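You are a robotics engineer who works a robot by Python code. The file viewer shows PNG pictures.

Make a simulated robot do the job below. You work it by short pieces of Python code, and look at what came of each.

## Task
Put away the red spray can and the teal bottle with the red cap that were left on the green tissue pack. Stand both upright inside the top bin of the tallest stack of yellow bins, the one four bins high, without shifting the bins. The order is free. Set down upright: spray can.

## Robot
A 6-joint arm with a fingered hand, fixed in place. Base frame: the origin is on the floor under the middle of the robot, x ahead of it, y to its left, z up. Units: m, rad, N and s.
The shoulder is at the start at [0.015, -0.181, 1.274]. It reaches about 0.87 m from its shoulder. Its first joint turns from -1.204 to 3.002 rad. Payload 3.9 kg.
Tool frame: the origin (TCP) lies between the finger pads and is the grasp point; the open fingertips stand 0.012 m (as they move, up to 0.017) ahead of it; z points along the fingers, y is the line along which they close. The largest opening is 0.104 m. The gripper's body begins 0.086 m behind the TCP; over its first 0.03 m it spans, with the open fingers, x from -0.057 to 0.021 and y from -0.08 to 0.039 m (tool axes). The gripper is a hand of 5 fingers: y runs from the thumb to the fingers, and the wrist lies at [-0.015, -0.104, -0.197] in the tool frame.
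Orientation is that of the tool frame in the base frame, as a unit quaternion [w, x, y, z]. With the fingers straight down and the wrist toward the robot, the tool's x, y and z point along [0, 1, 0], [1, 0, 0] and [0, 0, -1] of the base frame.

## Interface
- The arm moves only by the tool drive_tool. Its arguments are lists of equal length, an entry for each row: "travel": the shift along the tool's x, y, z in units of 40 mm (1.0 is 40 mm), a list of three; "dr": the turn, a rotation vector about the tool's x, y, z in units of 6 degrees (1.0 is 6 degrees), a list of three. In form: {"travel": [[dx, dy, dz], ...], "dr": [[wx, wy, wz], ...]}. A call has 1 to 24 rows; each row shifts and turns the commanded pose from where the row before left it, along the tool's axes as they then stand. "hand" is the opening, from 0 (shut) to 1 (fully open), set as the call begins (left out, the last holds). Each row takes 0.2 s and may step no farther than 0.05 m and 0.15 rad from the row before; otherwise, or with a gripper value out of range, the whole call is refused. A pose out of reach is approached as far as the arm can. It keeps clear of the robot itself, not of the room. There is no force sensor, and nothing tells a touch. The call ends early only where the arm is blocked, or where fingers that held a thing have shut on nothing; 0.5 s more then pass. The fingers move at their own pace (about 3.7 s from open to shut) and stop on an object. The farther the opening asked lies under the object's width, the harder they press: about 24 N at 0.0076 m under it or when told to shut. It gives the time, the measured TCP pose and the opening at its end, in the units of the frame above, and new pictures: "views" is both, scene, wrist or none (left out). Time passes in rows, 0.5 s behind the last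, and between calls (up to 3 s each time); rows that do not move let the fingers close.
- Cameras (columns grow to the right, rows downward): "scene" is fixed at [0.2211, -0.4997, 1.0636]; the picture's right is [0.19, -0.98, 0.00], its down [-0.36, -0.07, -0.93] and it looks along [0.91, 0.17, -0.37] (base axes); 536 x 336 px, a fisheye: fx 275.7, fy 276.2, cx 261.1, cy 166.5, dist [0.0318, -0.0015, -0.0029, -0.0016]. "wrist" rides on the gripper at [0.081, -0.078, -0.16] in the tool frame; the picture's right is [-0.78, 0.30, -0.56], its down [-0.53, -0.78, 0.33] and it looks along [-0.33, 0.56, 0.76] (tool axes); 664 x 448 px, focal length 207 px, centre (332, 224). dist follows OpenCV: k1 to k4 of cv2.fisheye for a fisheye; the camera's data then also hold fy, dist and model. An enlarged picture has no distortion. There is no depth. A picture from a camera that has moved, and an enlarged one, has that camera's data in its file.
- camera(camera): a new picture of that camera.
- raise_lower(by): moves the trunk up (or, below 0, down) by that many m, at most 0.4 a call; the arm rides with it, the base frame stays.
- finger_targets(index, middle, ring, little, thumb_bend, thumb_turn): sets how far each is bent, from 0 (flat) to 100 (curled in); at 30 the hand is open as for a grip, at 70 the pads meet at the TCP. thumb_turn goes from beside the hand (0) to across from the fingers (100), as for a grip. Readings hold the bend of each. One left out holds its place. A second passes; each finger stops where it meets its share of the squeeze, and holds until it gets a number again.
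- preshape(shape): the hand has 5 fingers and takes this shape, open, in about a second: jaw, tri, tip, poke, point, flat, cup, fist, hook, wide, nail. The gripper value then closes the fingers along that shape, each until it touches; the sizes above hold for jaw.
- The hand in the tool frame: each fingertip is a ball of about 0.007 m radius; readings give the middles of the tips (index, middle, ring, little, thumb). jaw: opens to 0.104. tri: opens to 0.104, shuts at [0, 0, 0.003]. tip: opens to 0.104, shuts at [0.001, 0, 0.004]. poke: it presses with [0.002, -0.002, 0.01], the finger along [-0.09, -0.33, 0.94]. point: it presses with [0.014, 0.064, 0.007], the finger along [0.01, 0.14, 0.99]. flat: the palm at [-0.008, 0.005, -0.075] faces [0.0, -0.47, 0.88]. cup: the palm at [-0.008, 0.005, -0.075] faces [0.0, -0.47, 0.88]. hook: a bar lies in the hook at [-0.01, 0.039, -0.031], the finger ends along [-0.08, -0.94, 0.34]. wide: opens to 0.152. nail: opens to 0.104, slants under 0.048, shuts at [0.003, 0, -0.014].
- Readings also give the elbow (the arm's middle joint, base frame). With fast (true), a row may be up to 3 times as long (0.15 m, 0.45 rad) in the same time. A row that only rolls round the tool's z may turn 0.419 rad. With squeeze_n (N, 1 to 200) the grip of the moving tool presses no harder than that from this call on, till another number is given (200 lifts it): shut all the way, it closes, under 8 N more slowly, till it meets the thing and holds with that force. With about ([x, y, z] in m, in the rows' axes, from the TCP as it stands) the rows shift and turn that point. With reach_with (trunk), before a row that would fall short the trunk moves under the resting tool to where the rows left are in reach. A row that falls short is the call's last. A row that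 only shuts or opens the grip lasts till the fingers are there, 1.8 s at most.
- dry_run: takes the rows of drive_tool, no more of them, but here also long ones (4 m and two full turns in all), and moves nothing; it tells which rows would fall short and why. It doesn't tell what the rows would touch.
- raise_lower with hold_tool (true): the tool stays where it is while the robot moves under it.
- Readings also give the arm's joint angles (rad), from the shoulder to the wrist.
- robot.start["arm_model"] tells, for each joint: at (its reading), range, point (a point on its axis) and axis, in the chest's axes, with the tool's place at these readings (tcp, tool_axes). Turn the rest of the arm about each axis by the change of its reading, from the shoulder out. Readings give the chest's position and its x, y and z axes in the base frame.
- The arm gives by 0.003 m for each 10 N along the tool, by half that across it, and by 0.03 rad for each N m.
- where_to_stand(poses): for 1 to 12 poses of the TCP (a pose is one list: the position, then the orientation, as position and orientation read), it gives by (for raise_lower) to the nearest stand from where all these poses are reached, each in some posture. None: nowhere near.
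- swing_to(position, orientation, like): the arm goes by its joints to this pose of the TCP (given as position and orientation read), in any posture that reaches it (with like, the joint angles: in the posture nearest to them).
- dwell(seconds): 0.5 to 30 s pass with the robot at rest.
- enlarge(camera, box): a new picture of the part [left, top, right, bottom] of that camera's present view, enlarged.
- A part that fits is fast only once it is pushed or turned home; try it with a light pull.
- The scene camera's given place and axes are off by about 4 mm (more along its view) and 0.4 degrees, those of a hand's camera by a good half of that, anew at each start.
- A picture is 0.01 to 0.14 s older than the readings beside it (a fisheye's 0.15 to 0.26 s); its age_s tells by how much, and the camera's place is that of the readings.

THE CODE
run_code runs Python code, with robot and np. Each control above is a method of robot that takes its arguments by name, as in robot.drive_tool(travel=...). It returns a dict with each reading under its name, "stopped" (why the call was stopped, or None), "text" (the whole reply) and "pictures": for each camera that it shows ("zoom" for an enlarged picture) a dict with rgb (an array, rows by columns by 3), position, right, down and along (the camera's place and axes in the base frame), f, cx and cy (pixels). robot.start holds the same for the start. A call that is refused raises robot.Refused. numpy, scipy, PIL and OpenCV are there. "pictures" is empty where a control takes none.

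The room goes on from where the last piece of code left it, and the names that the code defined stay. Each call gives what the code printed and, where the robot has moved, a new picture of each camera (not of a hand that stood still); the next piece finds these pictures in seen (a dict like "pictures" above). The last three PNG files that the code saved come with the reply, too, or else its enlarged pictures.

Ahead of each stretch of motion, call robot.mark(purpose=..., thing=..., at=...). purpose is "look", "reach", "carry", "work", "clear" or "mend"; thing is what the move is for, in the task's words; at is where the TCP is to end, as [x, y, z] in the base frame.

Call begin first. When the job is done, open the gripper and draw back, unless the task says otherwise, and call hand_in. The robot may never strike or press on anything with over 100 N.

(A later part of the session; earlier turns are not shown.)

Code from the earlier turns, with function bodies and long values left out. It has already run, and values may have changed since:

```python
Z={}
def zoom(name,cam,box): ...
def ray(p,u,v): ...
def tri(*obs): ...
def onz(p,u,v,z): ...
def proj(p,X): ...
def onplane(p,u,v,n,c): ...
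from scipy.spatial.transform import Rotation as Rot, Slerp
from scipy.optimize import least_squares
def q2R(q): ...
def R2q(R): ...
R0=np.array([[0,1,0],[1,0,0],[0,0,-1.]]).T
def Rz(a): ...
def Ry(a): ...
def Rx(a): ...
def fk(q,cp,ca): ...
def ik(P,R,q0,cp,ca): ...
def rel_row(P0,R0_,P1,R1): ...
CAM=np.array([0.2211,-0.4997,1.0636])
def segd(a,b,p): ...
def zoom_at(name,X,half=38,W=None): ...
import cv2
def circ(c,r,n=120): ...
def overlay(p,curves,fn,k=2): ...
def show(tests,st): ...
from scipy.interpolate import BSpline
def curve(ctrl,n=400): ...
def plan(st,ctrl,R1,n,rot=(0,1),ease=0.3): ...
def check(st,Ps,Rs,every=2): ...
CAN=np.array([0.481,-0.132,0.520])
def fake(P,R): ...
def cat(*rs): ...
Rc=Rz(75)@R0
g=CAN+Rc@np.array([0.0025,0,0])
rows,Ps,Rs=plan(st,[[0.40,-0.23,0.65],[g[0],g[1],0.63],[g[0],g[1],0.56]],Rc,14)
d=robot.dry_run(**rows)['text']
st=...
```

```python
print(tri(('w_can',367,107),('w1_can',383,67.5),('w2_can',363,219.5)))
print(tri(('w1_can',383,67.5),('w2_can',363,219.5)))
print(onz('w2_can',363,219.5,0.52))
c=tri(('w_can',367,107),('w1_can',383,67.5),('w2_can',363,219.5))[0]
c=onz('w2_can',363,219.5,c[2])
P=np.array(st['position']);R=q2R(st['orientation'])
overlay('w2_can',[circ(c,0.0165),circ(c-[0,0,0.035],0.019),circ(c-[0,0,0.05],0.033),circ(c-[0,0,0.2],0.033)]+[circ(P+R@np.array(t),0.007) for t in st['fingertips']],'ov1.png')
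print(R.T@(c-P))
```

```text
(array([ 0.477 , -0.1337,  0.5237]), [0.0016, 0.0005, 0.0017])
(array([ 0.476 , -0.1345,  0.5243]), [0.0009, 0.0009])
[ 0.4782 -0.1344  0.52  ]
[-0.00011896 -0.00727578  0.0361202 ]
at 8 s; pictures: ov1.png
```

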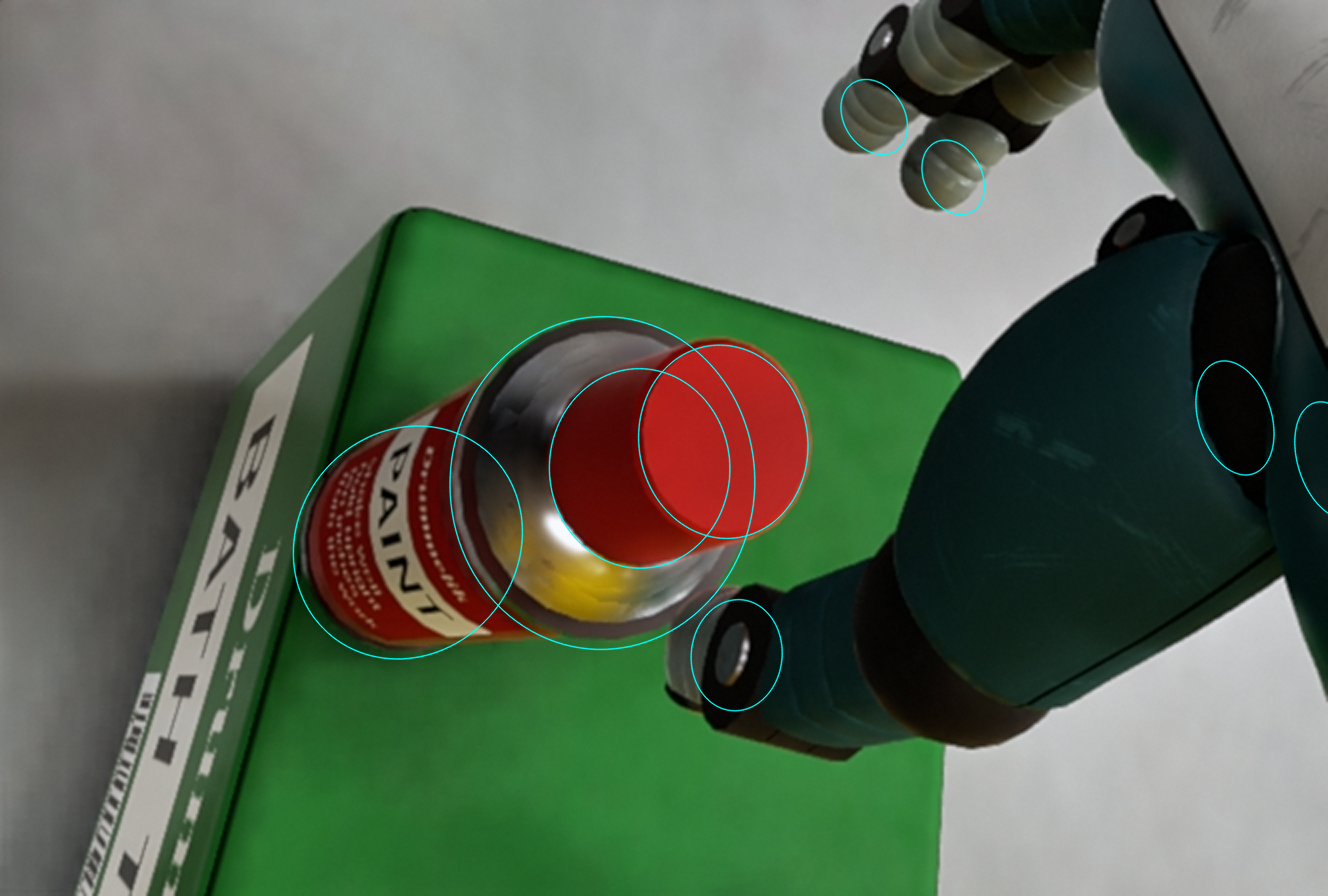

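```python
CAN=np.array([0.4788,-0.1338,0.5215])
g=CAN+[0,0,-0.016]
robot.mark(purpose='reach',thing='red spray can',at=g.tolist())
rows,Ps,Rs=plan(st,[[g[0],g[1],0.54],g],Rc,4)
st=robot.drive_tool(**rows);print(st['text'])
p=zoom_at('w3_can',CAN-[0,0,0.03],75)
P=np.array(st['position']);R=q2R(st['orientation'])
overlay('w3_can',[circ(CAN,0.0165),circ(CAN-[0,0,0.035],0.019),circ(CAN-[0,0,0.05],0.032),circ(CAN-[0,0,0.2],0.032)]+[circ(P+R@np.array(t),0.007) for t in st['fingertips']],'ov1.png')
zoom('s3_can','scene',[70,325,170,336])
```

```text
len 0.055 max step 0.017 m 0.002 rad
t: 8.9
position: [0.4784, -0.1337, 0.5053]
orientation: [-0.001, 0.13, 0.991, 0.001]
finger_gap: 0.0734
shape: tri
bend: [42.0, 42.0, 95.0, 96.0, 42.0, 99.0]
fingertips: [[0.0097, 0.0445, 0.0038], [-0.0087, 0.0432, 0.0033], [-0.0245, -0.007, -0.0559], [-0.0355, -0.0082, -0.0619], [0.0005, -0.0452, 0.0029]]
joint angles: [0.417, 0.014, 0.0, 1.279, 0.648, -1.388, -1.386]
elbow: [0.1657, -0.1828, 0.7833]
joints allow a turn about the tool's z of: [0.175, -1.047]
trunk travel left (down, up): [-0.207, 0.25]
chest position: [0.0158, -0.0031, 1.1018]
chest axes: [[0.9864, 0.0003, -0.1645], [0.0, 1.0, 0.0019], [0.1645, -0.0019, 0.9864]]
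w3_can (448, 664, 3) {'position': array([ 0.3808, -0.1889,  0.665 ]), 'right': array([0.8267, 0.086 , 0.5561]), 'down': array([ 0.3167, -0.8879, -0.3336]), 'along': array([ 0.4651,  0.4518, -0.7613]), 'f': 619.3, 'cx': 364.9, 'cy': 104.5, 'age_s': 0.037}
s3_can (536, 536, 3) {'position': array([ 0.2211, -0.4997,  1.0636]), 'right': array([ 0.1861, -0.9825,  0.    ]), 'down': array([-0.3589, -0.068 , -0.9309]), 'along': array([ 0.9146,  0.1732, -0.3653]), 'f': 937.5, 'cx': 894.1, 'cy': -439.3, 'age_s': 0.194}
at 9 s; pictures: scene, wrist, w3_can.png, ov1.png, s3_can.png
```

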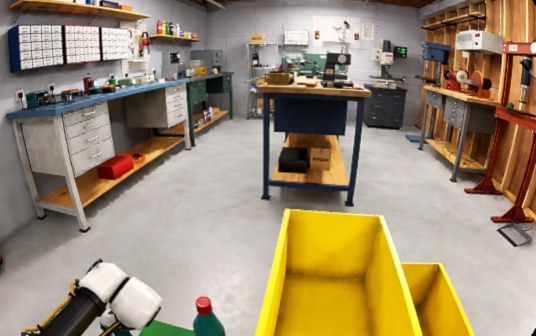

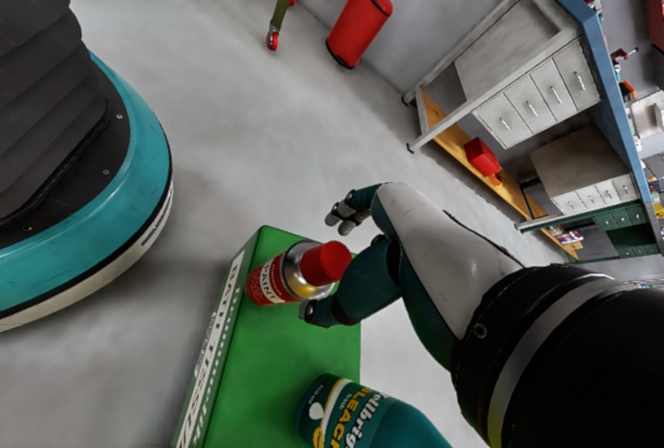

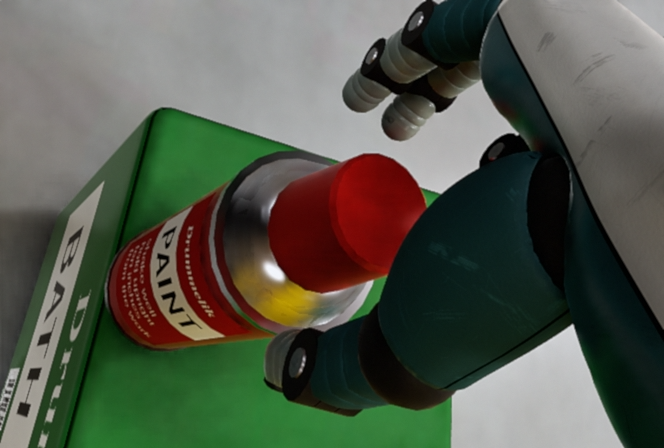

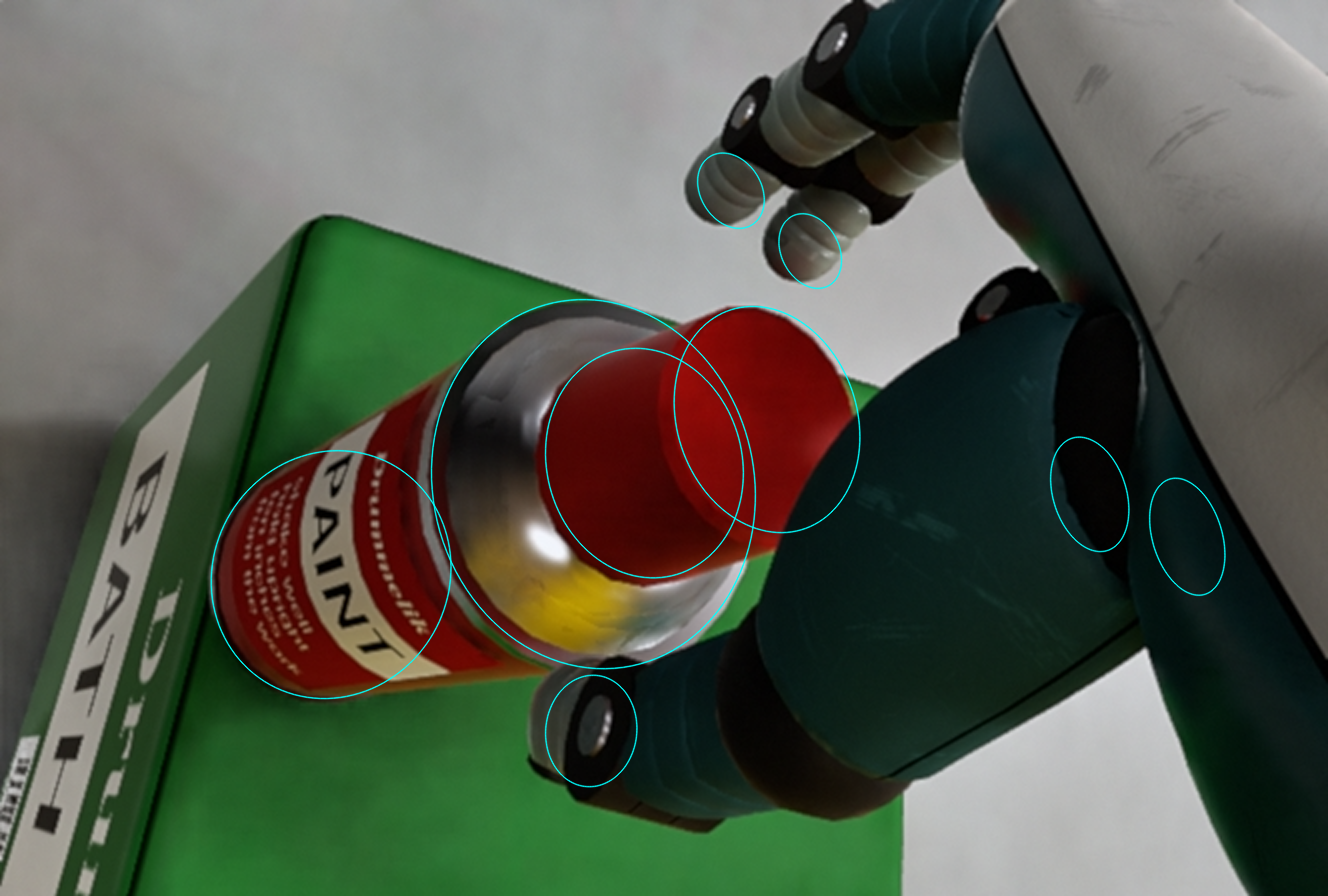

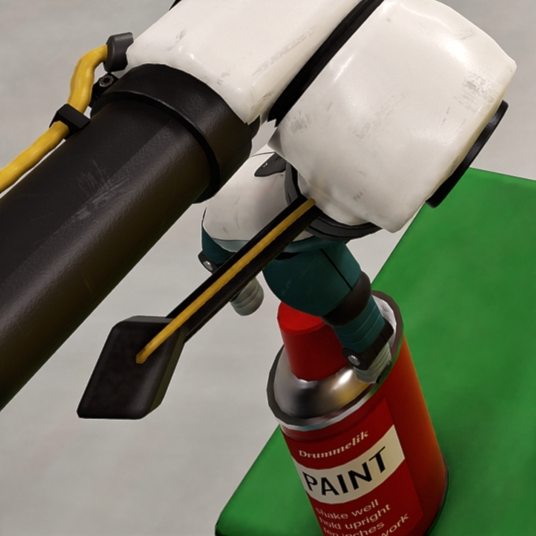

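```python
st=robot.drive_tool(travel=[[0,0,0]],dr=[[0,0,0]],hand=0.0);print(st['text'])
p=zoom_at('w4_can',CAN-[0,0,0.03],75)
zoom('s4_can','scene',[70,325,170,336])
```

```text
t: 11.4
position: [0.4783, -0.1337, 0.5051]
orientation: [-0.001, 0.13, 0.991, 0.001]
finger_gap: 0.0282
shape: tri
bend: [61.0, 59.0, 99.0, 100.0, 56.0, 100.0]
fingertips: [[0.0091, 0.019, 0.0039], [-0.0091, 0.0221, 0.0038], [-0.0241, -0.0074, -0.0621], [-0.0354, -0.0081, -0.0667], [0.0, -0.0241, 0.0033]]
joint angles: [0.417, 0.014, 0.0, 1.279, 0.648, -1.386, -1.386]
elbow: [0.1657, -0.1828, 0.7833]
joints allow a turn about the tool's z of: [0.175, -1.047]
trunk travel left (down, up): [-0.207, 0.25]
chest position: [0.0158, -0.0031, 1.1018]
chest axes: [[0.9864, 0.0003, -0.1645], [0.0, 1.0, 0.0019], [0.1645, -0.0019, 0.9864]]
w4_can (448, 664, 3) {'position': array([ 0.3806, -0.1888,  0.6648]), 'right': array([0.8265, 0.0858, 0.5564]), 'down': array([ 0.3164, -0.8882, -0.3331]), 'along': array([ 0.4656,  0.4513, -0.7613]), 'f': 619.3, 'cx': 364.9, 'cy': 104.5, 'age_s': 0.025}
s4_can (536, 536, 3) {'position': array([ 0.2211, -0.4997,  1.0636]), 'right': array([ 0.1861, -0.9825,  0.    ]), 'down': array([-0.3589, -0.068 , -0.9309]), 'along': array([ 0.9146,  0.1732, -0.3653]), 'f': 937.5, 'cx': 894.1, 'cy': -439.3, 'age_s': 0.181}
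at 11 s; pictures: scene, wrist, w4_can.png, s4_can.png
```

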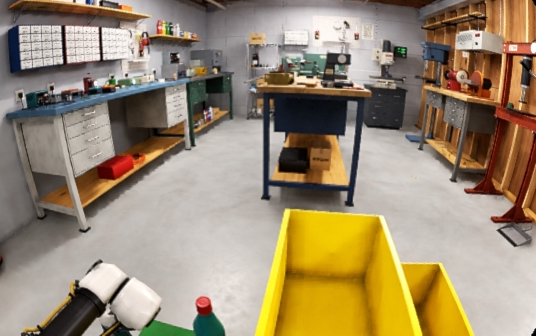

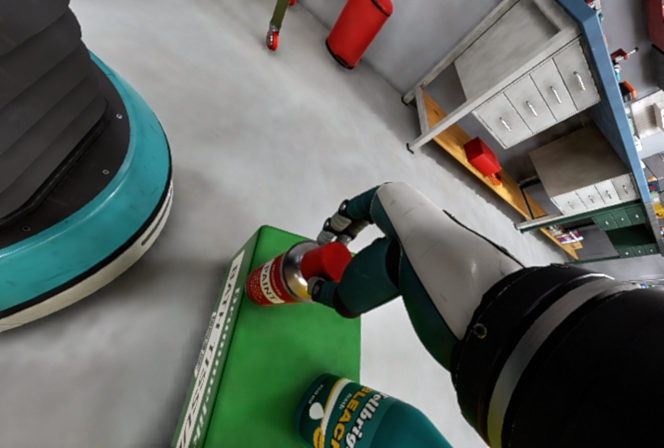

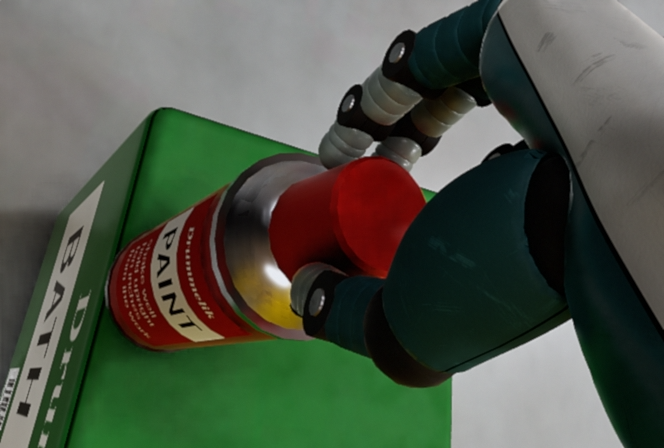

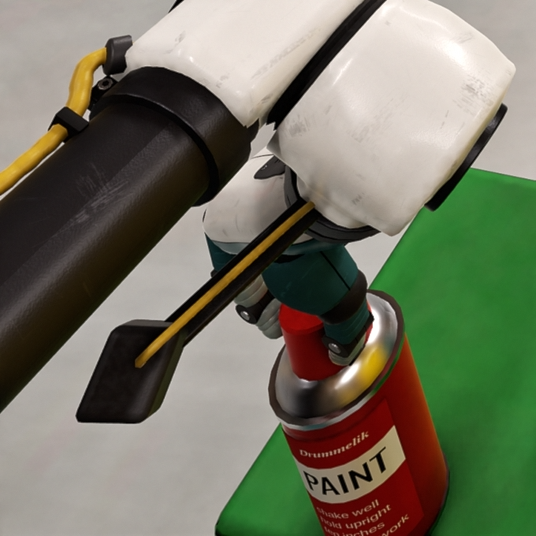

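```python
robot.mark(purpose='carry',thing='red spray can',at=[0.62,-0.563,0.76])
grip_can=dict(st)
P=np.array(st['position'])
rows,Ps,Rs=plan(st,[P+[0,0,0.03],P+[0.006,-0.004,0.06]],Rc,4)
Rp=Rz(-20)@R0
r2,Ps2,Rs2=plan(fake(Ps[-1],Rc),[[0.50,-0.16,0.75],[0.56,-0.28,1.0],[0.60,-0.45,0.995],[0.62,-0.563,0.98]],Rp,20,rot=(0.1,1))
check(st,Ps2,Rs2)
d=robot.dry_run(**cat(rows,r2))['text'];print(d)
d=robot.dry_run(**rows)['text'];print(d)
if d.startswith('every'):
    st=robot.drive_tool(**rows);print(st['text'])
    zoom_at('w5_can',np.array(st['position'])-[0,0,0.014],75)
    zoom('s5_can','scene',[60,325,190,336])
```

```text
len 0.061 max step 0.019 m 0.001 rad
len 0.708 max step 0.045 m 0.118 rad
0 [ 0.485 -0.138  0.571] [ 0.4   0.03  0.    1.51  0.66 -1.55 -1.26] 0.0 el [ 0.16 -0.19  0.78] wr [ 0.47 -0.24  0.77] 0.41
2 [ 0.489 -0.145  0.615] [ 0.42  0.06  0.    1.63  0.68 -1.66 -1.18] 0.0 el [ 0.17 -0.2   0.78] wr [ 0.48 -0.25  0.81] 0.39
4 [ 0.498 -0.161  0.691] [ 0.44  0.11  0.    1.83  0.71 -1.76 -0.91] 0.0 el [ 0.18 -0.22  0.79] wr [ 0.47 -0.26  0.89] 0.36
6 [ 0.512 -0.187  0.775] [ 0.52  0.2   0.    1.99  0.74 -1.83 -0.57] 0.0 el [ 0.2  -0.25  0.8 ] wr [ 0.46 -0.28  0.97] 0.31
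8 [ 0.529 -0.226  0.855] [ 0.66  0.32  0.    2.05  0.77 -1.89 -0.27] 0.0 el [ 0.23 -0.29  0.83] wr [ 0.46 -0.3   1.05] 0.27
10 [ 0.55  -0.28   0.924] [ 0.83  0.45  0.    1.99  0.78 -1.94 -0.06] 0.0 el [ 0.26 -0.32  0.88] wr [ 0.46 -0.34  1.12] 0.23
12 [ 0.574 -0.352  0.972] [ 0.98  0.55  0.    1.82  0.73 -1.93  0.02] 0.0 el [ 0.28 -0.35  0.92] wr [ 0.47 -0.39  1.17] 0.19
14 [ 0.595 -0.438  0.989] [ 1.09  0.62  0.    1.58  0.62 -1.85  0.01] 0.0 el [ 0.29 -0.37  0.96] wr [ 0.49 -0.45  1.19] 0.17
16 [ 0.611 -0.513  0.986] [ 1.19  0.65  0.    1.31  0.48 -1.72 -0.01] 0.0 el [ 0.3  -0.38  0.98] wr [ 0.51 -0.51  1.18] 0.16
18 [ 0.619 -0.557  0.981] [ 1.28  0.65  0.    1.1   0.38 -1.62 -0.02] 0.0 el [ 0.31 -0.38  1.01] wr [ 0.52 -0.54  1.18] 0.15
19 [ 0.62  -0.563  0.98 ] [ 1.29  0.65  0.    1.07  0.36 -1.6  -0.02] 0.0 el [ 0.31 -0.38  1.01] wr [ 0.52 -0.54  1.18] 0.15
every row is in reach
fingertips at the last pose, as now bent (base frame): [[0.642, -0.561, 0.978], [0.638, -0.578, 0.978], [0.605, -0.584, 1.042], [0.601, -0.594, 1.049], [0.597, -0.554, 0.978]]
every row is in reach
fingertips at the last pose, as now bent (base frame): [[0.481, -0.118, 0.561], [0.499, -0.12, 0.561], [0.507, -0.152, 0.626], [0.517, -0.156, 0.632], [0.478, -0.163, 0.562]]
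t: 12.7
position: [0.4832, -0.1385, 0.5657]
orientation: [-0.001, 0.13, 0.991, 0.0]
finger_gap: 0.0281
shape: tri
bend: [61.0, 58.0, 100.0, 100.0, 56.0, 100.0]
fingertips: [[0.0091, 0.019, 0.0039], [-0.0091, 0.0221, 0.0038], [-0.0246, -0.0046, -0.0649], [-0.037, -0.0048, -0.071], [0.0, -0.0241, 0.0033]]
joint angles: [0.403, 0.028, 0.0, 1.492, 0.648, -1.546, -1.267]
elbow: [0.158, -0.1931, 0.7786]
joints allow a turn about the tool's z of: [0.175, -1.745]
trunk travel left (down, up): [-0.207, 0.25]
chest position: [0.0161, -0.0033, 1.1017]
chest axes: [[0.9863, 0.0003, -0.1648], [0.0, 1.0, 0.0021], [0.1648, -0.002, 0.9863]]
w5_can (448, 664, 3) {'position': array([ 0.3853, -0.1943,  0.7253]), 'right': array([0.8273, 0.0837, 0.5555]), 'down': array([ 0.3136, -0.8892, -0.3331]), 'along': array([ 0.466 ,  0.4498, -0.7619]), 'f': 619.3, 'cx': 367.8, 'cy': 107.5, 'age_s': 0.018}
s5_can (536, 536, 3) {'position': array([ 0.2211, -0.4997,  1.0636]), 'right': array([ 0.1861, -0.9825,  0.    ]), 'down': array([-0.3589, -0.068 , -0.9309]), 'along': array([ 0.9146,  0.1732, -0.3653]), 'f': 729.4, 'cx': 750.2, 'cy': -286.2, 'age_s': 0.175}
at 13 s; pictures: scene, wrist, w5_can.png, s5_can.png
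```

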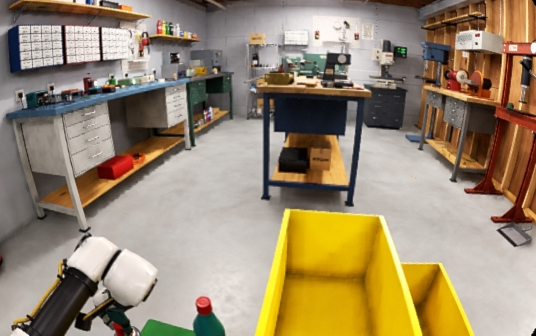

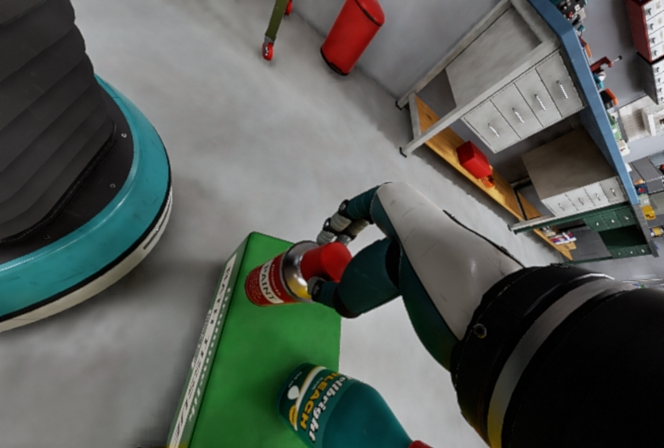

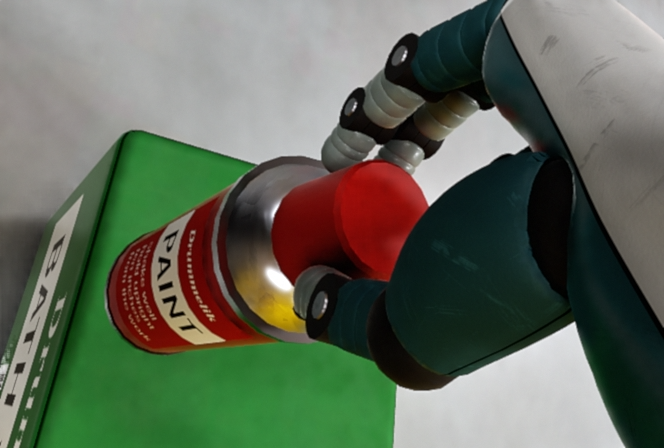

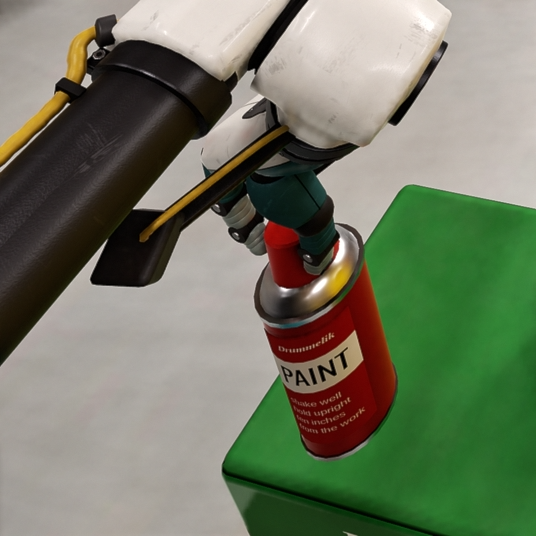

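```python
robot.mark(purpose='carry',thing='red spray can',at=[0.635,-0.563,0.76])
r2,Ps2,Rs2=plan(st,[[0.50,-0.16,0.75],[0.56,-0.28,0.99],[0.615,-0.48,1.005],[0.635,-0.563,0.99],[0.635,-0.563,0.94]],Rp,24,rot=(0.1,0.95))
check(st,Ps2,Rs2)
d=robot.dry_run(**r2)['text'];print(d)
ok=all(p[2]-0.19>0.785 for p in Ps2 if -0.5<p[1]<-0.40)
print(ok)
if d.startswith('every') and ok:
    st=robot.drive_tool(**r2);print(st['text'])
    zoom('w6','wrist',[180,90,440,380])
    zoom('s6','scene',[240,110,440,336])
```

```text
len 0.748 max step 0.040 m 0.104 rad
0 [ 0.484 -0.139  0.57 ] [ 0.4   0.03  0.    1.51  0.66 -1.55 -1.26] 0.0 el [ 0.16 -0.19  0.78] wr [ 0.47 -0.24  0.77] 0.41
2 [ 0.487 -0.143  0.603] [ 0.41  0.05  0.    1.6   0.67 -1.64 -1.2 ] 0.0 el [ 0.17 -0.2   0.78] wr [ 0.47 -0.25  0.8 ] 0.4
4 [ 0.494 -0.154  0.662] [ 0.43  0.09  0.    1.75  0.71 -1.74 -1.03] 0.0 el [ 0.17 -0.21  0.79] wr [ 0.48 -0.26  0.86] 0.37
6 [ 0.505 -0.174  0.735] [ 0.48  0.16  0.    1.93  0.73 -1.8  -0.73] 0.0 el [ 0.19 -0.23  0.79] wr [ 0.47 -0.27  0.93] 0.33
8 [ 0.519 -0.201  0.809] [ 0.58  0.25  0.    2.02  0.76 -1.86 -0.45] 0.0 el [ 0.21 -0.26  0.81] wr [ 0.46 -0.29  1.01] 0.29
10 [ 0.536 -0.239  0.877] [ 0.71  0.36  0.    2.04  0.78 -1.91 -0.21] 0.0 el [ 0.24 -0.3   0.85] wr [ 0.46 -0.31  1.07] 0.26
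12 [ 0.556 -0.287  0.936] [ 0.86  0.46  0.    1.96  0.78 -1.95 -0.05] 0.0 el [ 0.27 -0.33  0.89] wr [ 0.47 -0.34  1.13] 0.22
14 [ 0.578 -0.351  0.979] [ 1.01  0.53  0.    1.8   0.71 -1.95  0.01] 0.0 el [ 0.29 -0.35  0.93] wr [ 0.48 -0.39  1.18] 0.2
16 [ 0.599 -0.425  0.998] [ 1.12  0.59  0.    1.57  0.59 -1.88 -0.  ] 0.0 el [ 0.3  -0.36  0.96] wr [ 0.5  -0.44  1.19] 0.18
18 [ 0.619 -0.498  0.997] [ 1.23  0.61  0.    1.29  0.45 -1.75 -0.03] 0.0 el [ 0.31 -0.37  0.99] wr [ 0.51 -0.49  1.19] 0.17
20 [ 0.632 -0.552  0.975] [ 1.3   0.61  0.    1.05  0.33 -1.59 -0.02] 0.0 el [ 0.32 -0.37  1.01] wr [ 0.53 -0.53  1.17] 0.17
22 [ 0.635 -0.563  0.944] [ 1.26  0.63  0.    1.01  0.35 -1.51 -0.03] 0.0 el [ 0.31 -0.37  1.  ] wr [ 0.53 -0.54  1.14] 0.16
23 [ 0.635 -0.563  0.94 ] [ 1.25  0.63  0.    1.01  0.36 -1.5  -0.03] 0.0 el [ 0.31 -0.37  1.  ] wr [ 0.53 -0.54  1.14] 0.16
every row is in reach
fingertips at the last pose, as now bent (base frame): [[0.657, -0.56, 0.937], [0.653, -0.578, 0.937], [0.622, -0.584, 1.006], [0.618, -0.595, 1.012], [0.612, -0.553, 0.938]]
True
t: 18.6
position: [0.6359, -0.5604, 0.9404]
orientation: [0.001, 0.817, 0.577, 0.0]
finger_gap: 0.0278
shape: tri
bend: [61.0, 58.0, 100.0, 100.0, 56.0, 100.0]
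fingertips: [[0.0091, 0.019, 0.0039], [-0.0091, 0.0221, 0.0038], [-0.0246, -0.0046, -0.0649], [-0.037, -0.0048, -0.071], [0.0, -0.0241, 0.0033]]
joint angles: [1.243, 0.618, 0.0, 1.04, 0.347, -1.52, -0.023]
elbow: [0.3066, -0.3736, 0.9947]
joints allow a turn about the tool's z of: [1.222, -0.524]
trunk travel left (down, up): [-0.207, 0.25]
chest position: [0.0172, -0.0042, 1.1002]
chest axes: [[0.9862, 0.0007, -0.1657], [0.0, 1.0, 0.0041], [0.1657, -0.0041, 0.9862]]
w6 (448, 664, 3) {'position': array([ 0.5882, -0.4579,  1.0993]), 'right': array([ 0.0194, -0.829 ,  0.5589]), 'down': array([-0.9101, -0.2462, -0.3334]), 'along': array([ 0.414 , -0.5022, -0.7592]), 'f': 320.3, 'cx': 366.0, 'cy': 207.0, 'age_s': 0.039}
s6 (536, 536, 3) {'position': array([ 0.2211, -0.4997,  1.0636]), 'right': array([ 0.1861, -0.9825,  0.    ]), 'down': array([-0.3589, -0.068 , -0.9309]), 'along': array([ 0.9146,  0.1732, -0.3653]), 'f': 505.3, 'cx': 70.2, 'cy': 120.6, 'age_s': 0.195}
at 19 s; pictures: scene, wrist, w6.png, s6.png
```

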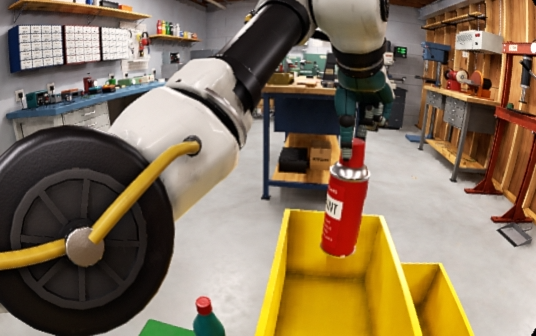

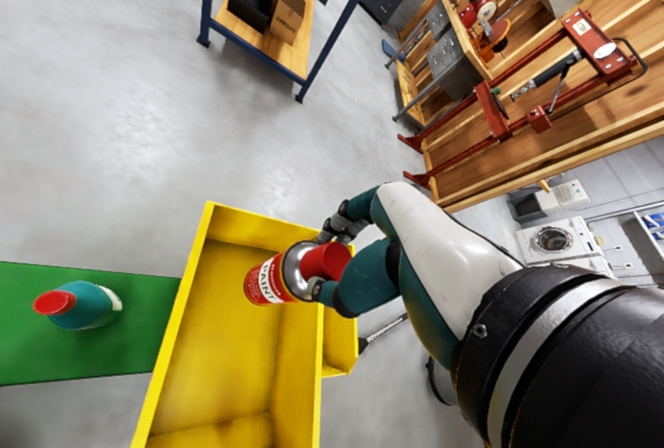

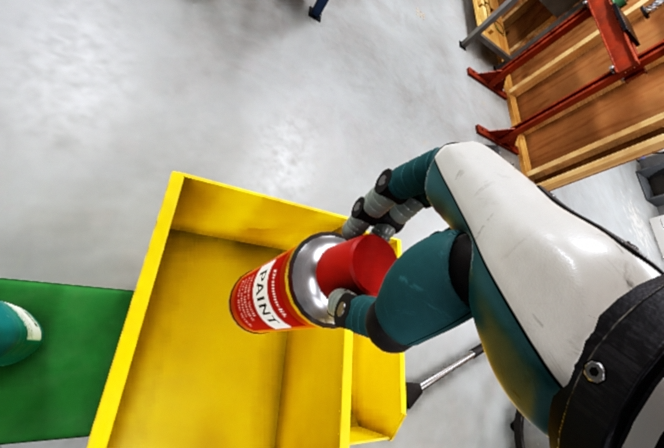

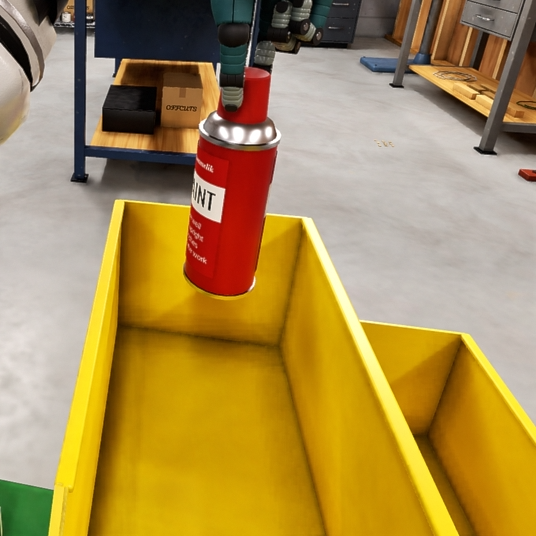

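```python
zoom('w6_c','wrist',[190,190,290,270])
zoom('s6_c','scene',[275,200,390,295])
zoom('w6_b','wrist',[25,268,130,343])
```

```text
w6_c (448, 664, 3) {'position': array([ 0.5882, -0.4579,  1.0993]), 'right': array([ 0.0194, -0.829 ,  0.5589]), 'down': array([-0.9101, -0.2462, -0.3334]), 'along': array([ 0.414 , -0.5022, -0.7592]), 'f': 1161.1, 'cx': 847.2, 'cy': 190.4, 'age_s': 0.039}
s6_c (536, 536, 3) {'position': array([ 0.2211, -0.4997,  1.0636]), 'right': array([ 0.1861, -0.9825,  0.    ]), 'down': array([-0.3589, -0.068 , -0.9309]), 'along': array([ 0.9146,  0.1732, -0.3653]), 'f': 1095.1, 'cx': -55.9, 'cy': -93.3, 'age_s': 0.195}
w6_b (448, 664, 3) {'position': array([ 0.5882, -0.4579,  1.0993]), 'right': array([ 0.0194, -0.829 ,  0.5589]), 'down': array([-0.9101, -0.2462, -0.3334]), 'along': array([ 0.414 , -0.5022, -0.7592]), 'f': 1238.5, 'cx': 1852.2, 'cy': -262.8, 'age_s': 0.039}
at 19 s; pictures: w6_c.png, s6_c.png, w6_b.png
```

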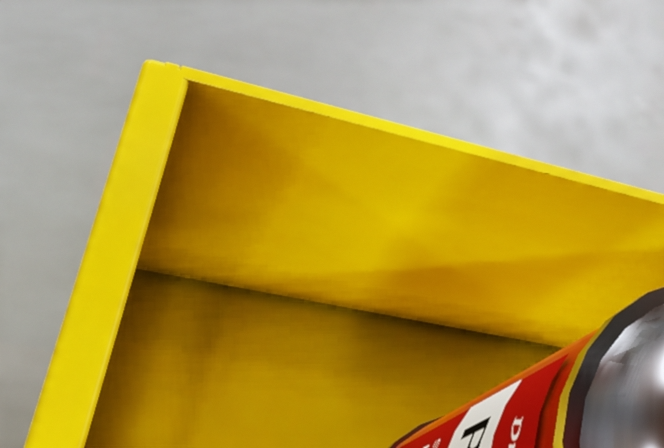

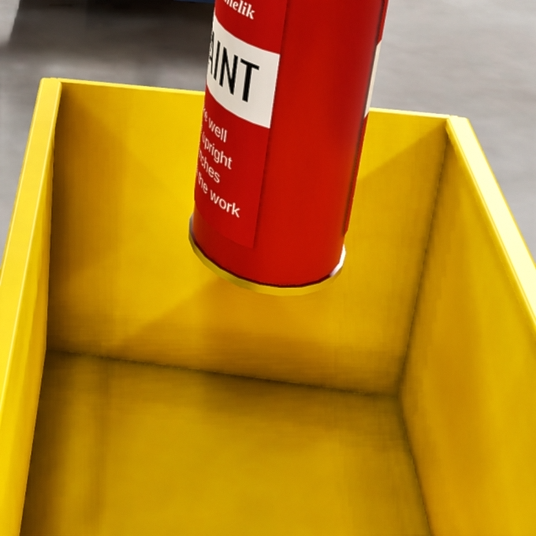

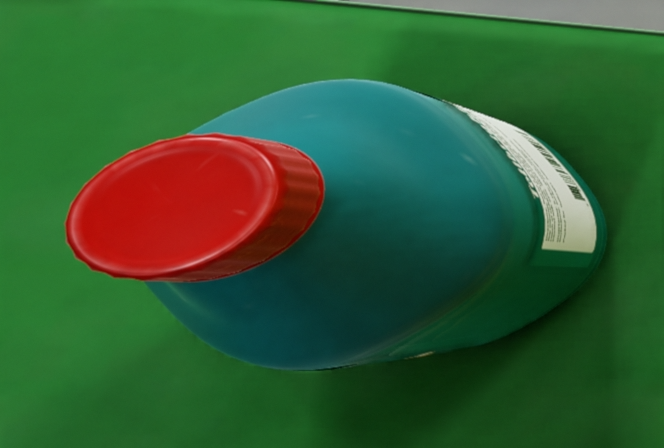

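```python
OBS={'can':[('w_can',367,107),('w1_can',383,67.5),('w2_can',363,219.5),('s_obj2',110,352)],
'bot':[('w_bot',448,93),('w1_bot',453.5,85),('s_obj2',419.5,152.5),('w6_b',175,207)],
'fl':[('w_bin',426,30),('w1_bin',425,21),('w6_c',146,59),('s6_c',42,78)],
'pk':[('w_obj',260,41),('s_obj2',227,240)],
'canb':[('s6_c',267,247)]}
names=list(OBS)
P6=np.array(st['position']);R6=q2R(st['orientation'])
def corr(p,x):
    if isinstance(p,str):p=Z[p]
    e=x[0:6] if np.linalg.norm(p['position']-CAM)<1e-3 else x[6:12]
    M=np.c_[p['right'],p['down'],p['along']]
    M2=M@Rot.from_rotvec(e[3:]).as_matrix();q=dict(p)
    q['position']=p['position']+M@e[:3];q['right'],q['down'],q['along']=M2.T
    return q
LF=[('w6_c',140,269),('w6_c',555,347),('s6_c',50,350),('s6_c',395,394)]
LT=[('w6_c',190,81),('w6_c',660,204),('s6_c',63,82),('s6_c',446,119)]
def res(x):
    r=list(x[:3]/[0.004,0.004,0.006])+list(x[3:6]/0.006)+list(x[6:9]/[0.002,0.002,0.003])+list(x[9:12]/0.0035)
    for i,n in enumerate(names):
        X=x[16+3*i:19+3*i]
        for c,u,v in OBS[n]:
            o,d=ray(corr(c,x),u,v);r+=list(np.cross(X-o,d)/(0.003 if n=='pk' else 0.0012))
        if n=='canb': r+=list((X-(P6+R6@[-0.003,0,0.184]))/0.004)
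    xb,k,zf,zr=x[12:16]
    for L,z in((LF,zf),(LT,zr)):
        for c,u,v in L:
            o,d=ray(corr(c,x),u,v);n=np.cross(d,[k,1,0]);n/=np.linalg.norm(n)
            r.append(n@(np.array([xb,-0.56,z])-o)/0.001)
    return np.array(r)
x0=np.r_[np.zeros(12),0.75,0,0.57,0.757,0.48,-0.13,0.52,0.6,-0.29,0.585,0.755,-0.45,0.757,0.69,-0.03,0.32,0.635,-0.56,0.757]
sol=least_squares(res,x0);X=sol.x
sd=np.sqrt(np.diag(np.linalg.inv(sol.jac.T@sol.jac)))
print(sol.cost,X[:6].round(4),X[6:12].round(4));print('xb,k,zf,zr',X[12:16].round(4),sd[12:16].round(4))
for i,n in enumerate(names):print(n,X[16+3*i:19+3*i].round(4),sd[16+3*i:19+3*i].round(4))
zf=X[14]
print([onz(corr('s6_c',X),*q,zf) for q in[(47,350),(398,394),(430,530)]],[onz(corr('s6_c',X),*q,X[15]) for q in[(62,82),(447,119)]])
W6=seen['wrist'];print('floor front',onz(corr(W6,X),270,413,zf),onz(corr(W6,X),150,436,zf))
```

```text
2.732584154071739 [-0.0015 -0.0024  0.0002  0.0014 -0.0012  0.0019] [ 0.0013  0.0008  0.0008 -0.0013  0.0013  0.0005]
xb,k,zf,zr [ 0.7473 -0.0016  0.5727  0.7583] [0.0018 0.0057 0.0038 0.003 ]
can [ 0.4801 -0.1348  0.5207] [0.0024 0.0014 0.0037]
bot [ 0.6012 -0.2948  0.5849] [0.0016 0.0017 0.0026]
fl [ 0.751  -0.4517  0.7574] [0.0021 0.0015 0.0028]
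pk [ 0.6904 -0.0309  0.3073] [0.0101 0.0067 0.014 ]
canb [ 0.6328 -0.563   0.7532] [0.0034 0.0019 0.0029]
[array([ 0.7458, -0.4611,  0.5727]), array([ 0.7489, -0.6638,  0.5727]), array([ 0.6592, -0.6627,  0.5727])] [array([ 0.7476, -0.4632,  0.7583]), array([ 0.7467, -0.6612,  0.7583])]
floor front [ 0.4068 -0.6648  0.5727] [ 0.411  -0.4685  0.5727]
at 19 s; pictures: none, as the robot has not moved
```

```python
rows,Ps,Rs=plan(st,[[0.637,-0.561,0.769]],Rp,7)
d=robot.dry_run(**rows)['text'];print(d)
if d.startswith('every'):
    st=robot.drive_tool(**rows);print(st['text'])
    zoom('s7','scene',[280,225,385,336])
    zoom_at('w7',np.array(st['position'])-[0,0,0.08],70)
    P=np.array(st['position']);R=q2R(st['orientation'])
    cb=P+R@[-0.003,0,0.185]
    overlay(corr('s7',X),[circ(cb,0.032),circ(cb+[0,0,0.15],0.032)],'ov1.png')
```

```text
len 0.171 max step 0.031 m 0.002 rad
every row is in reach
fingertips at the last pose, as now bent (base frame): [[0.659, -0.561, 0.766], [0.655, -0.579, 0.766], [0.624, -0.584, 0.835], [0.62, -0.595, 0.841], [0.614, -0.554, 0.767]]
t: 20.5
position: [0.6378, -0.5629, 0.7702]
orientation: [0.001, 0.819, 0.573, 0.0]
finger_gap: 0.028
shape: tri
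bend: [61.0, 59.0, 100.0, 100.0, 56.0, 100.0]
fingertips: [[0.0091, 0.019, 0.0039], [-0.0091, 0.0221, 0.0038], [-0.0252, -0.0035, -0.0649], [-0.037, -0.0048, -0.071], [0.0, -0.0241, 0.0033]]
joint angles: [0.979, 0.585, 0.0, 0.92, 0.4, -1.155, -0.003]
elbow: [0.2714, -0.3632, 0.9304]
joints allow a turn about the tool's z of: [1.047, -0.349]
trunk travel left (down, up): [-0.207, 0.25]
chest position: [0.0171, -0.0042, 1.1003]
chest axes: [[0.9862, 0.0007, -0.1656], [0.0, 1.0, 0.0041], [0.1656, -0.0041, 0.9862]]
s7 (536, 536, 3) {'position': array([ 0.2211, -0.4997,  1.0636]), 'right': array([ 0.1861, -0.9825,  0.    ]), 'down': array([-0.3589, -0.068 , -0.9309]), 'along': array([ 0.9146,  0.1732, -0.3653]), 'f': 1003.2, 'cx': -42.4, 'cy': -215.8, 'age_s': 0.186}
w7 (448, 664, 3) {'position': array([ 0.5915, -0.4599,  0.9291]), 'right': array([ 0.0148, -0.8297,  0.558 ]), 'down': array([-0.9124, -0.2395, -0.3319]), 'along': array([ 0.409 , -0.5042, -0.7605]), 'f': 663.5, 'cx': 456.8, 'cy': 64.0, 'age_s': 0.029}
at 21 s; pictures: scene, wrist, s7.png, w7.png, ov1.png
```

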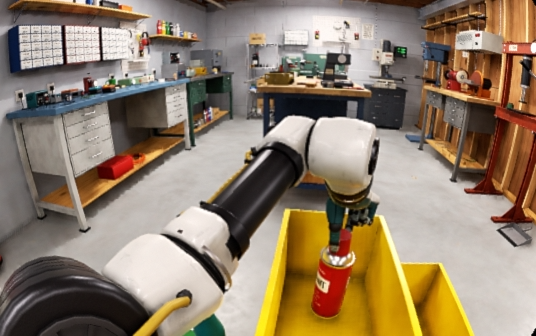

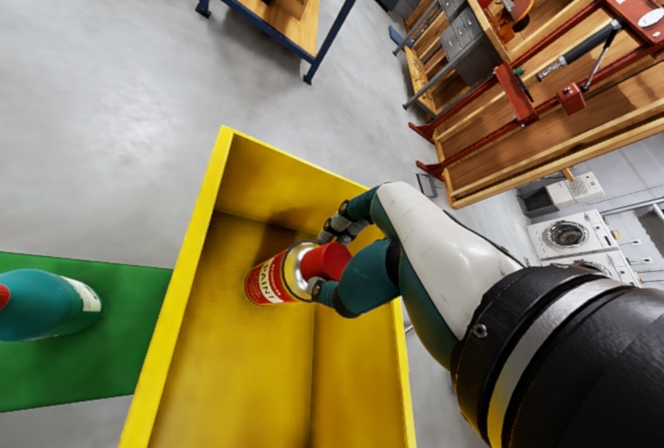

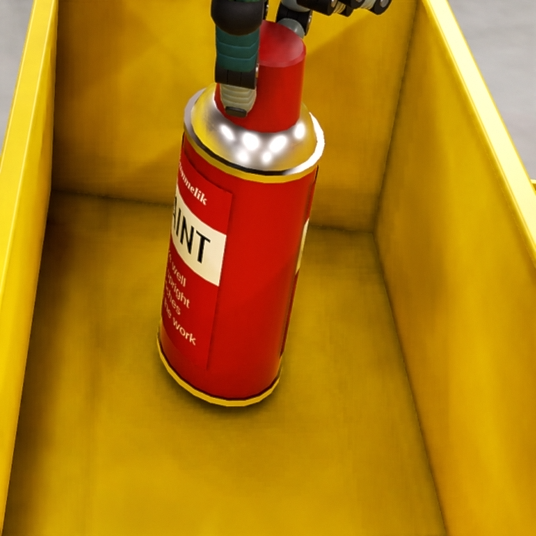

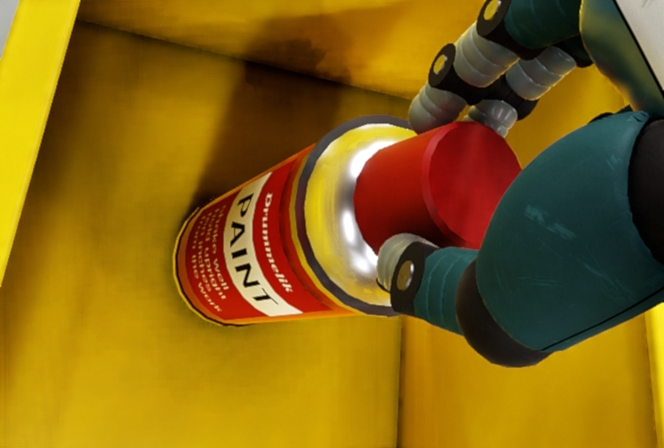

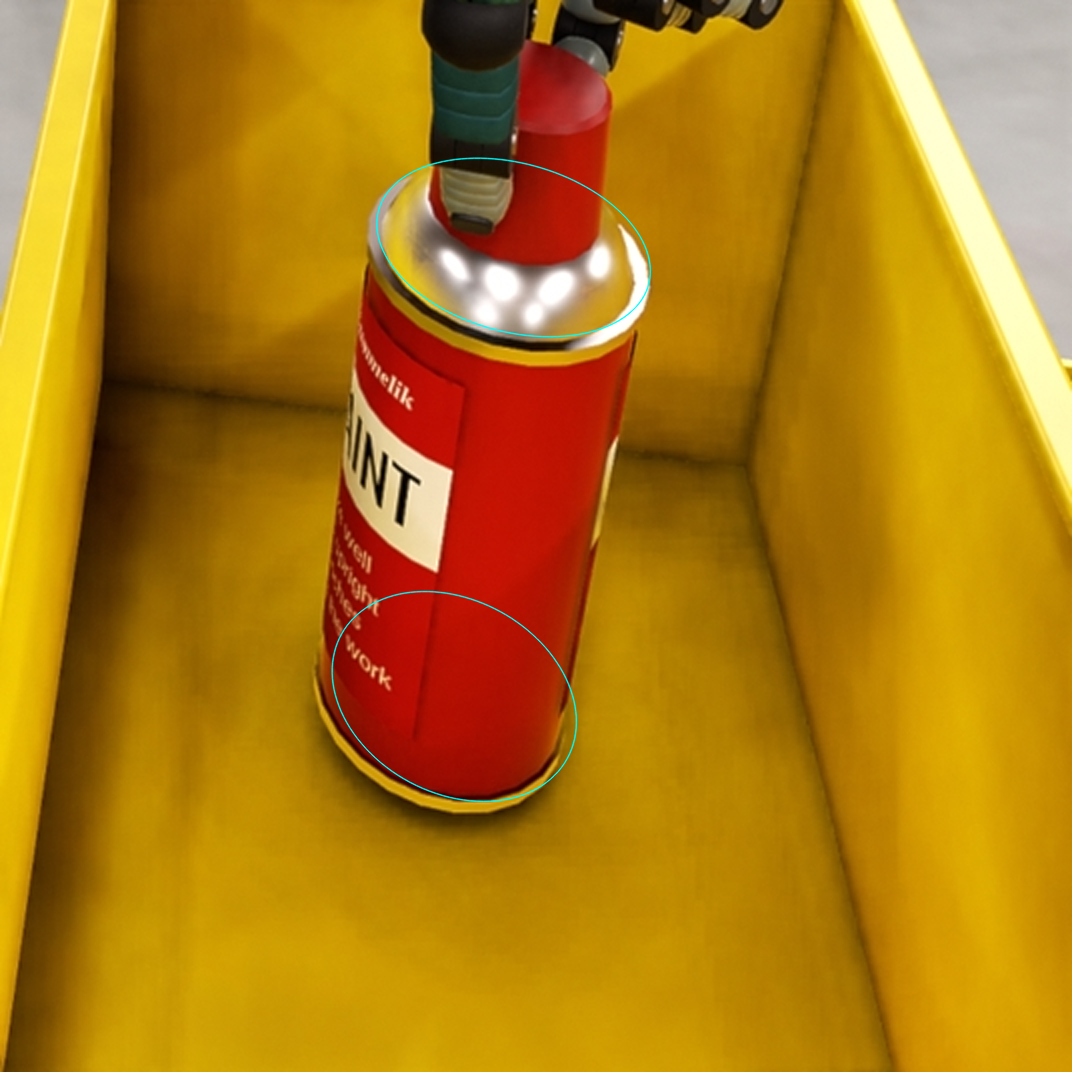

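```python
def shift(a,b,box,m=40):
    A=cv2.cvtColor(Z[a]['rgb'],cv2.COLOR_RGB2GRAY);B=cv2.cvtColor(Z[b]['rgb'],cv2.COLOR_RGB2GRAY)
    l,t,r,bt=box;L=max(l-m,0);T=max(t-m,0)
    M=cv2.matchTemplate(B[T:bt+m,L:r+m],A[t:bt,l:r],cv2.TM_CCOEFF_NORMED)
    _,v,_,(x,y)=cv2.minMaxLoc(M)
    def sub(a,b,c):return 0.5*(a-c)/(a-2*b+c)
    dx=sub(*M[y,x-1:x+2]) if 0<x<M.shape[1]-1 else 0;dy=sub(*M[y-1:y+2,x]) if 0<y<M.shape[0]-1 else 0
    return round(float(L+x+dx-l),1),round(float(T+y+dy-t),1),round(v,2)
P=np.array(st['position']);R=q2R(st['orientation'])
rows,Ps,Rs=plan(st,[P-[0,0,0.013]],R,3)
st=robot.drive_tool(**rows);print(st['text'])
zoom('s8','scene',[280,225,385,336])
zoom_at('w8',np.array(st['position'])-[0,0,0.08],70)
for n,box,pt_ in(('label',(172,200,230,290),P+[-0.03,0.015,-0.09]),('thumb',(212,40,260,100),P+[-0.03,0.01,0.01])):
    print(n,shift('s7','s8',box),'expected',proj('s7',pt_-[0,0,0.013])-proj('s7',pt_))
```

```text
len 0.013 max step 0.005 m 0.000 rad
t: 21.6
position: [0.6385, -0.5605, 0.7602]
orientation: [0.002, 0.819, 0.573, 0.0]
finger_gap: 0.028
shape: tri
bend: [61.0, 59.0, 100.0, 100.0, 56.0, 100.0]
fingertips: [[0.0091, 0.019, 0.0039], [-0.0091, 0.0221, 0.0038], [-0.0252, -0.0035, -0.0649], [-0.037, -0.0048, -0.071], [0.0, -0.0241, 0.0033]]
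joint angles: [0.974, 0.578, 0.0, 0.895, 0.396, -1.124, -0.009]
elbow: [0.2718, -0.3613, 0.9232]
joints allow a turn about the tool's z of: [1.047, -0.349]
trunk travel left (down, up): [-0.207, 0.25]
chest position: [0.0159, -0.0033, 1.1016]
chest axes: [[0.9864, 0.0006, -0.1646], [-0.0001, 1.0, 0.0032], [0.1646, -0.0032, 0.9864]]
s8 (536, 536, 3) {'position': array([ 0.2211, -0.4997,  1.0636]), 'right': array([ 0.1861, -0.9825,  0.    ]), 'down': array([-0.3589, -0.068 , -0.9309]), 'along': array([ 0.9146,  0.1732, -0.3653]), 'f': 1003.2, 'cx': -42.4, 'cy': -215.8, 'age_s': 0.197}
w8 (448, 664, 3) {'position': array([ 0.5917, -0.4581,  0.9187]), 'right': array([ 0.0108, -0.8292,  0.5588]), 'down': array([-0.9124, -0.2368, -0.3339]), 'along': array([ 0.4092, -0.5062, -0.7592]), 'f': 663.5, 'cx': 460.0, 'cy': 64.0, 'age_s': 0.041}
label (-3.3, 16.6, 0.96) expected [-2.38946228 20.33608877]
thumb (-5.9, 19.9, 0.97) expected [-2.91815973 23.79380922]
at 22 s; pictures: scene, wrist, s8.png, w8.png
```

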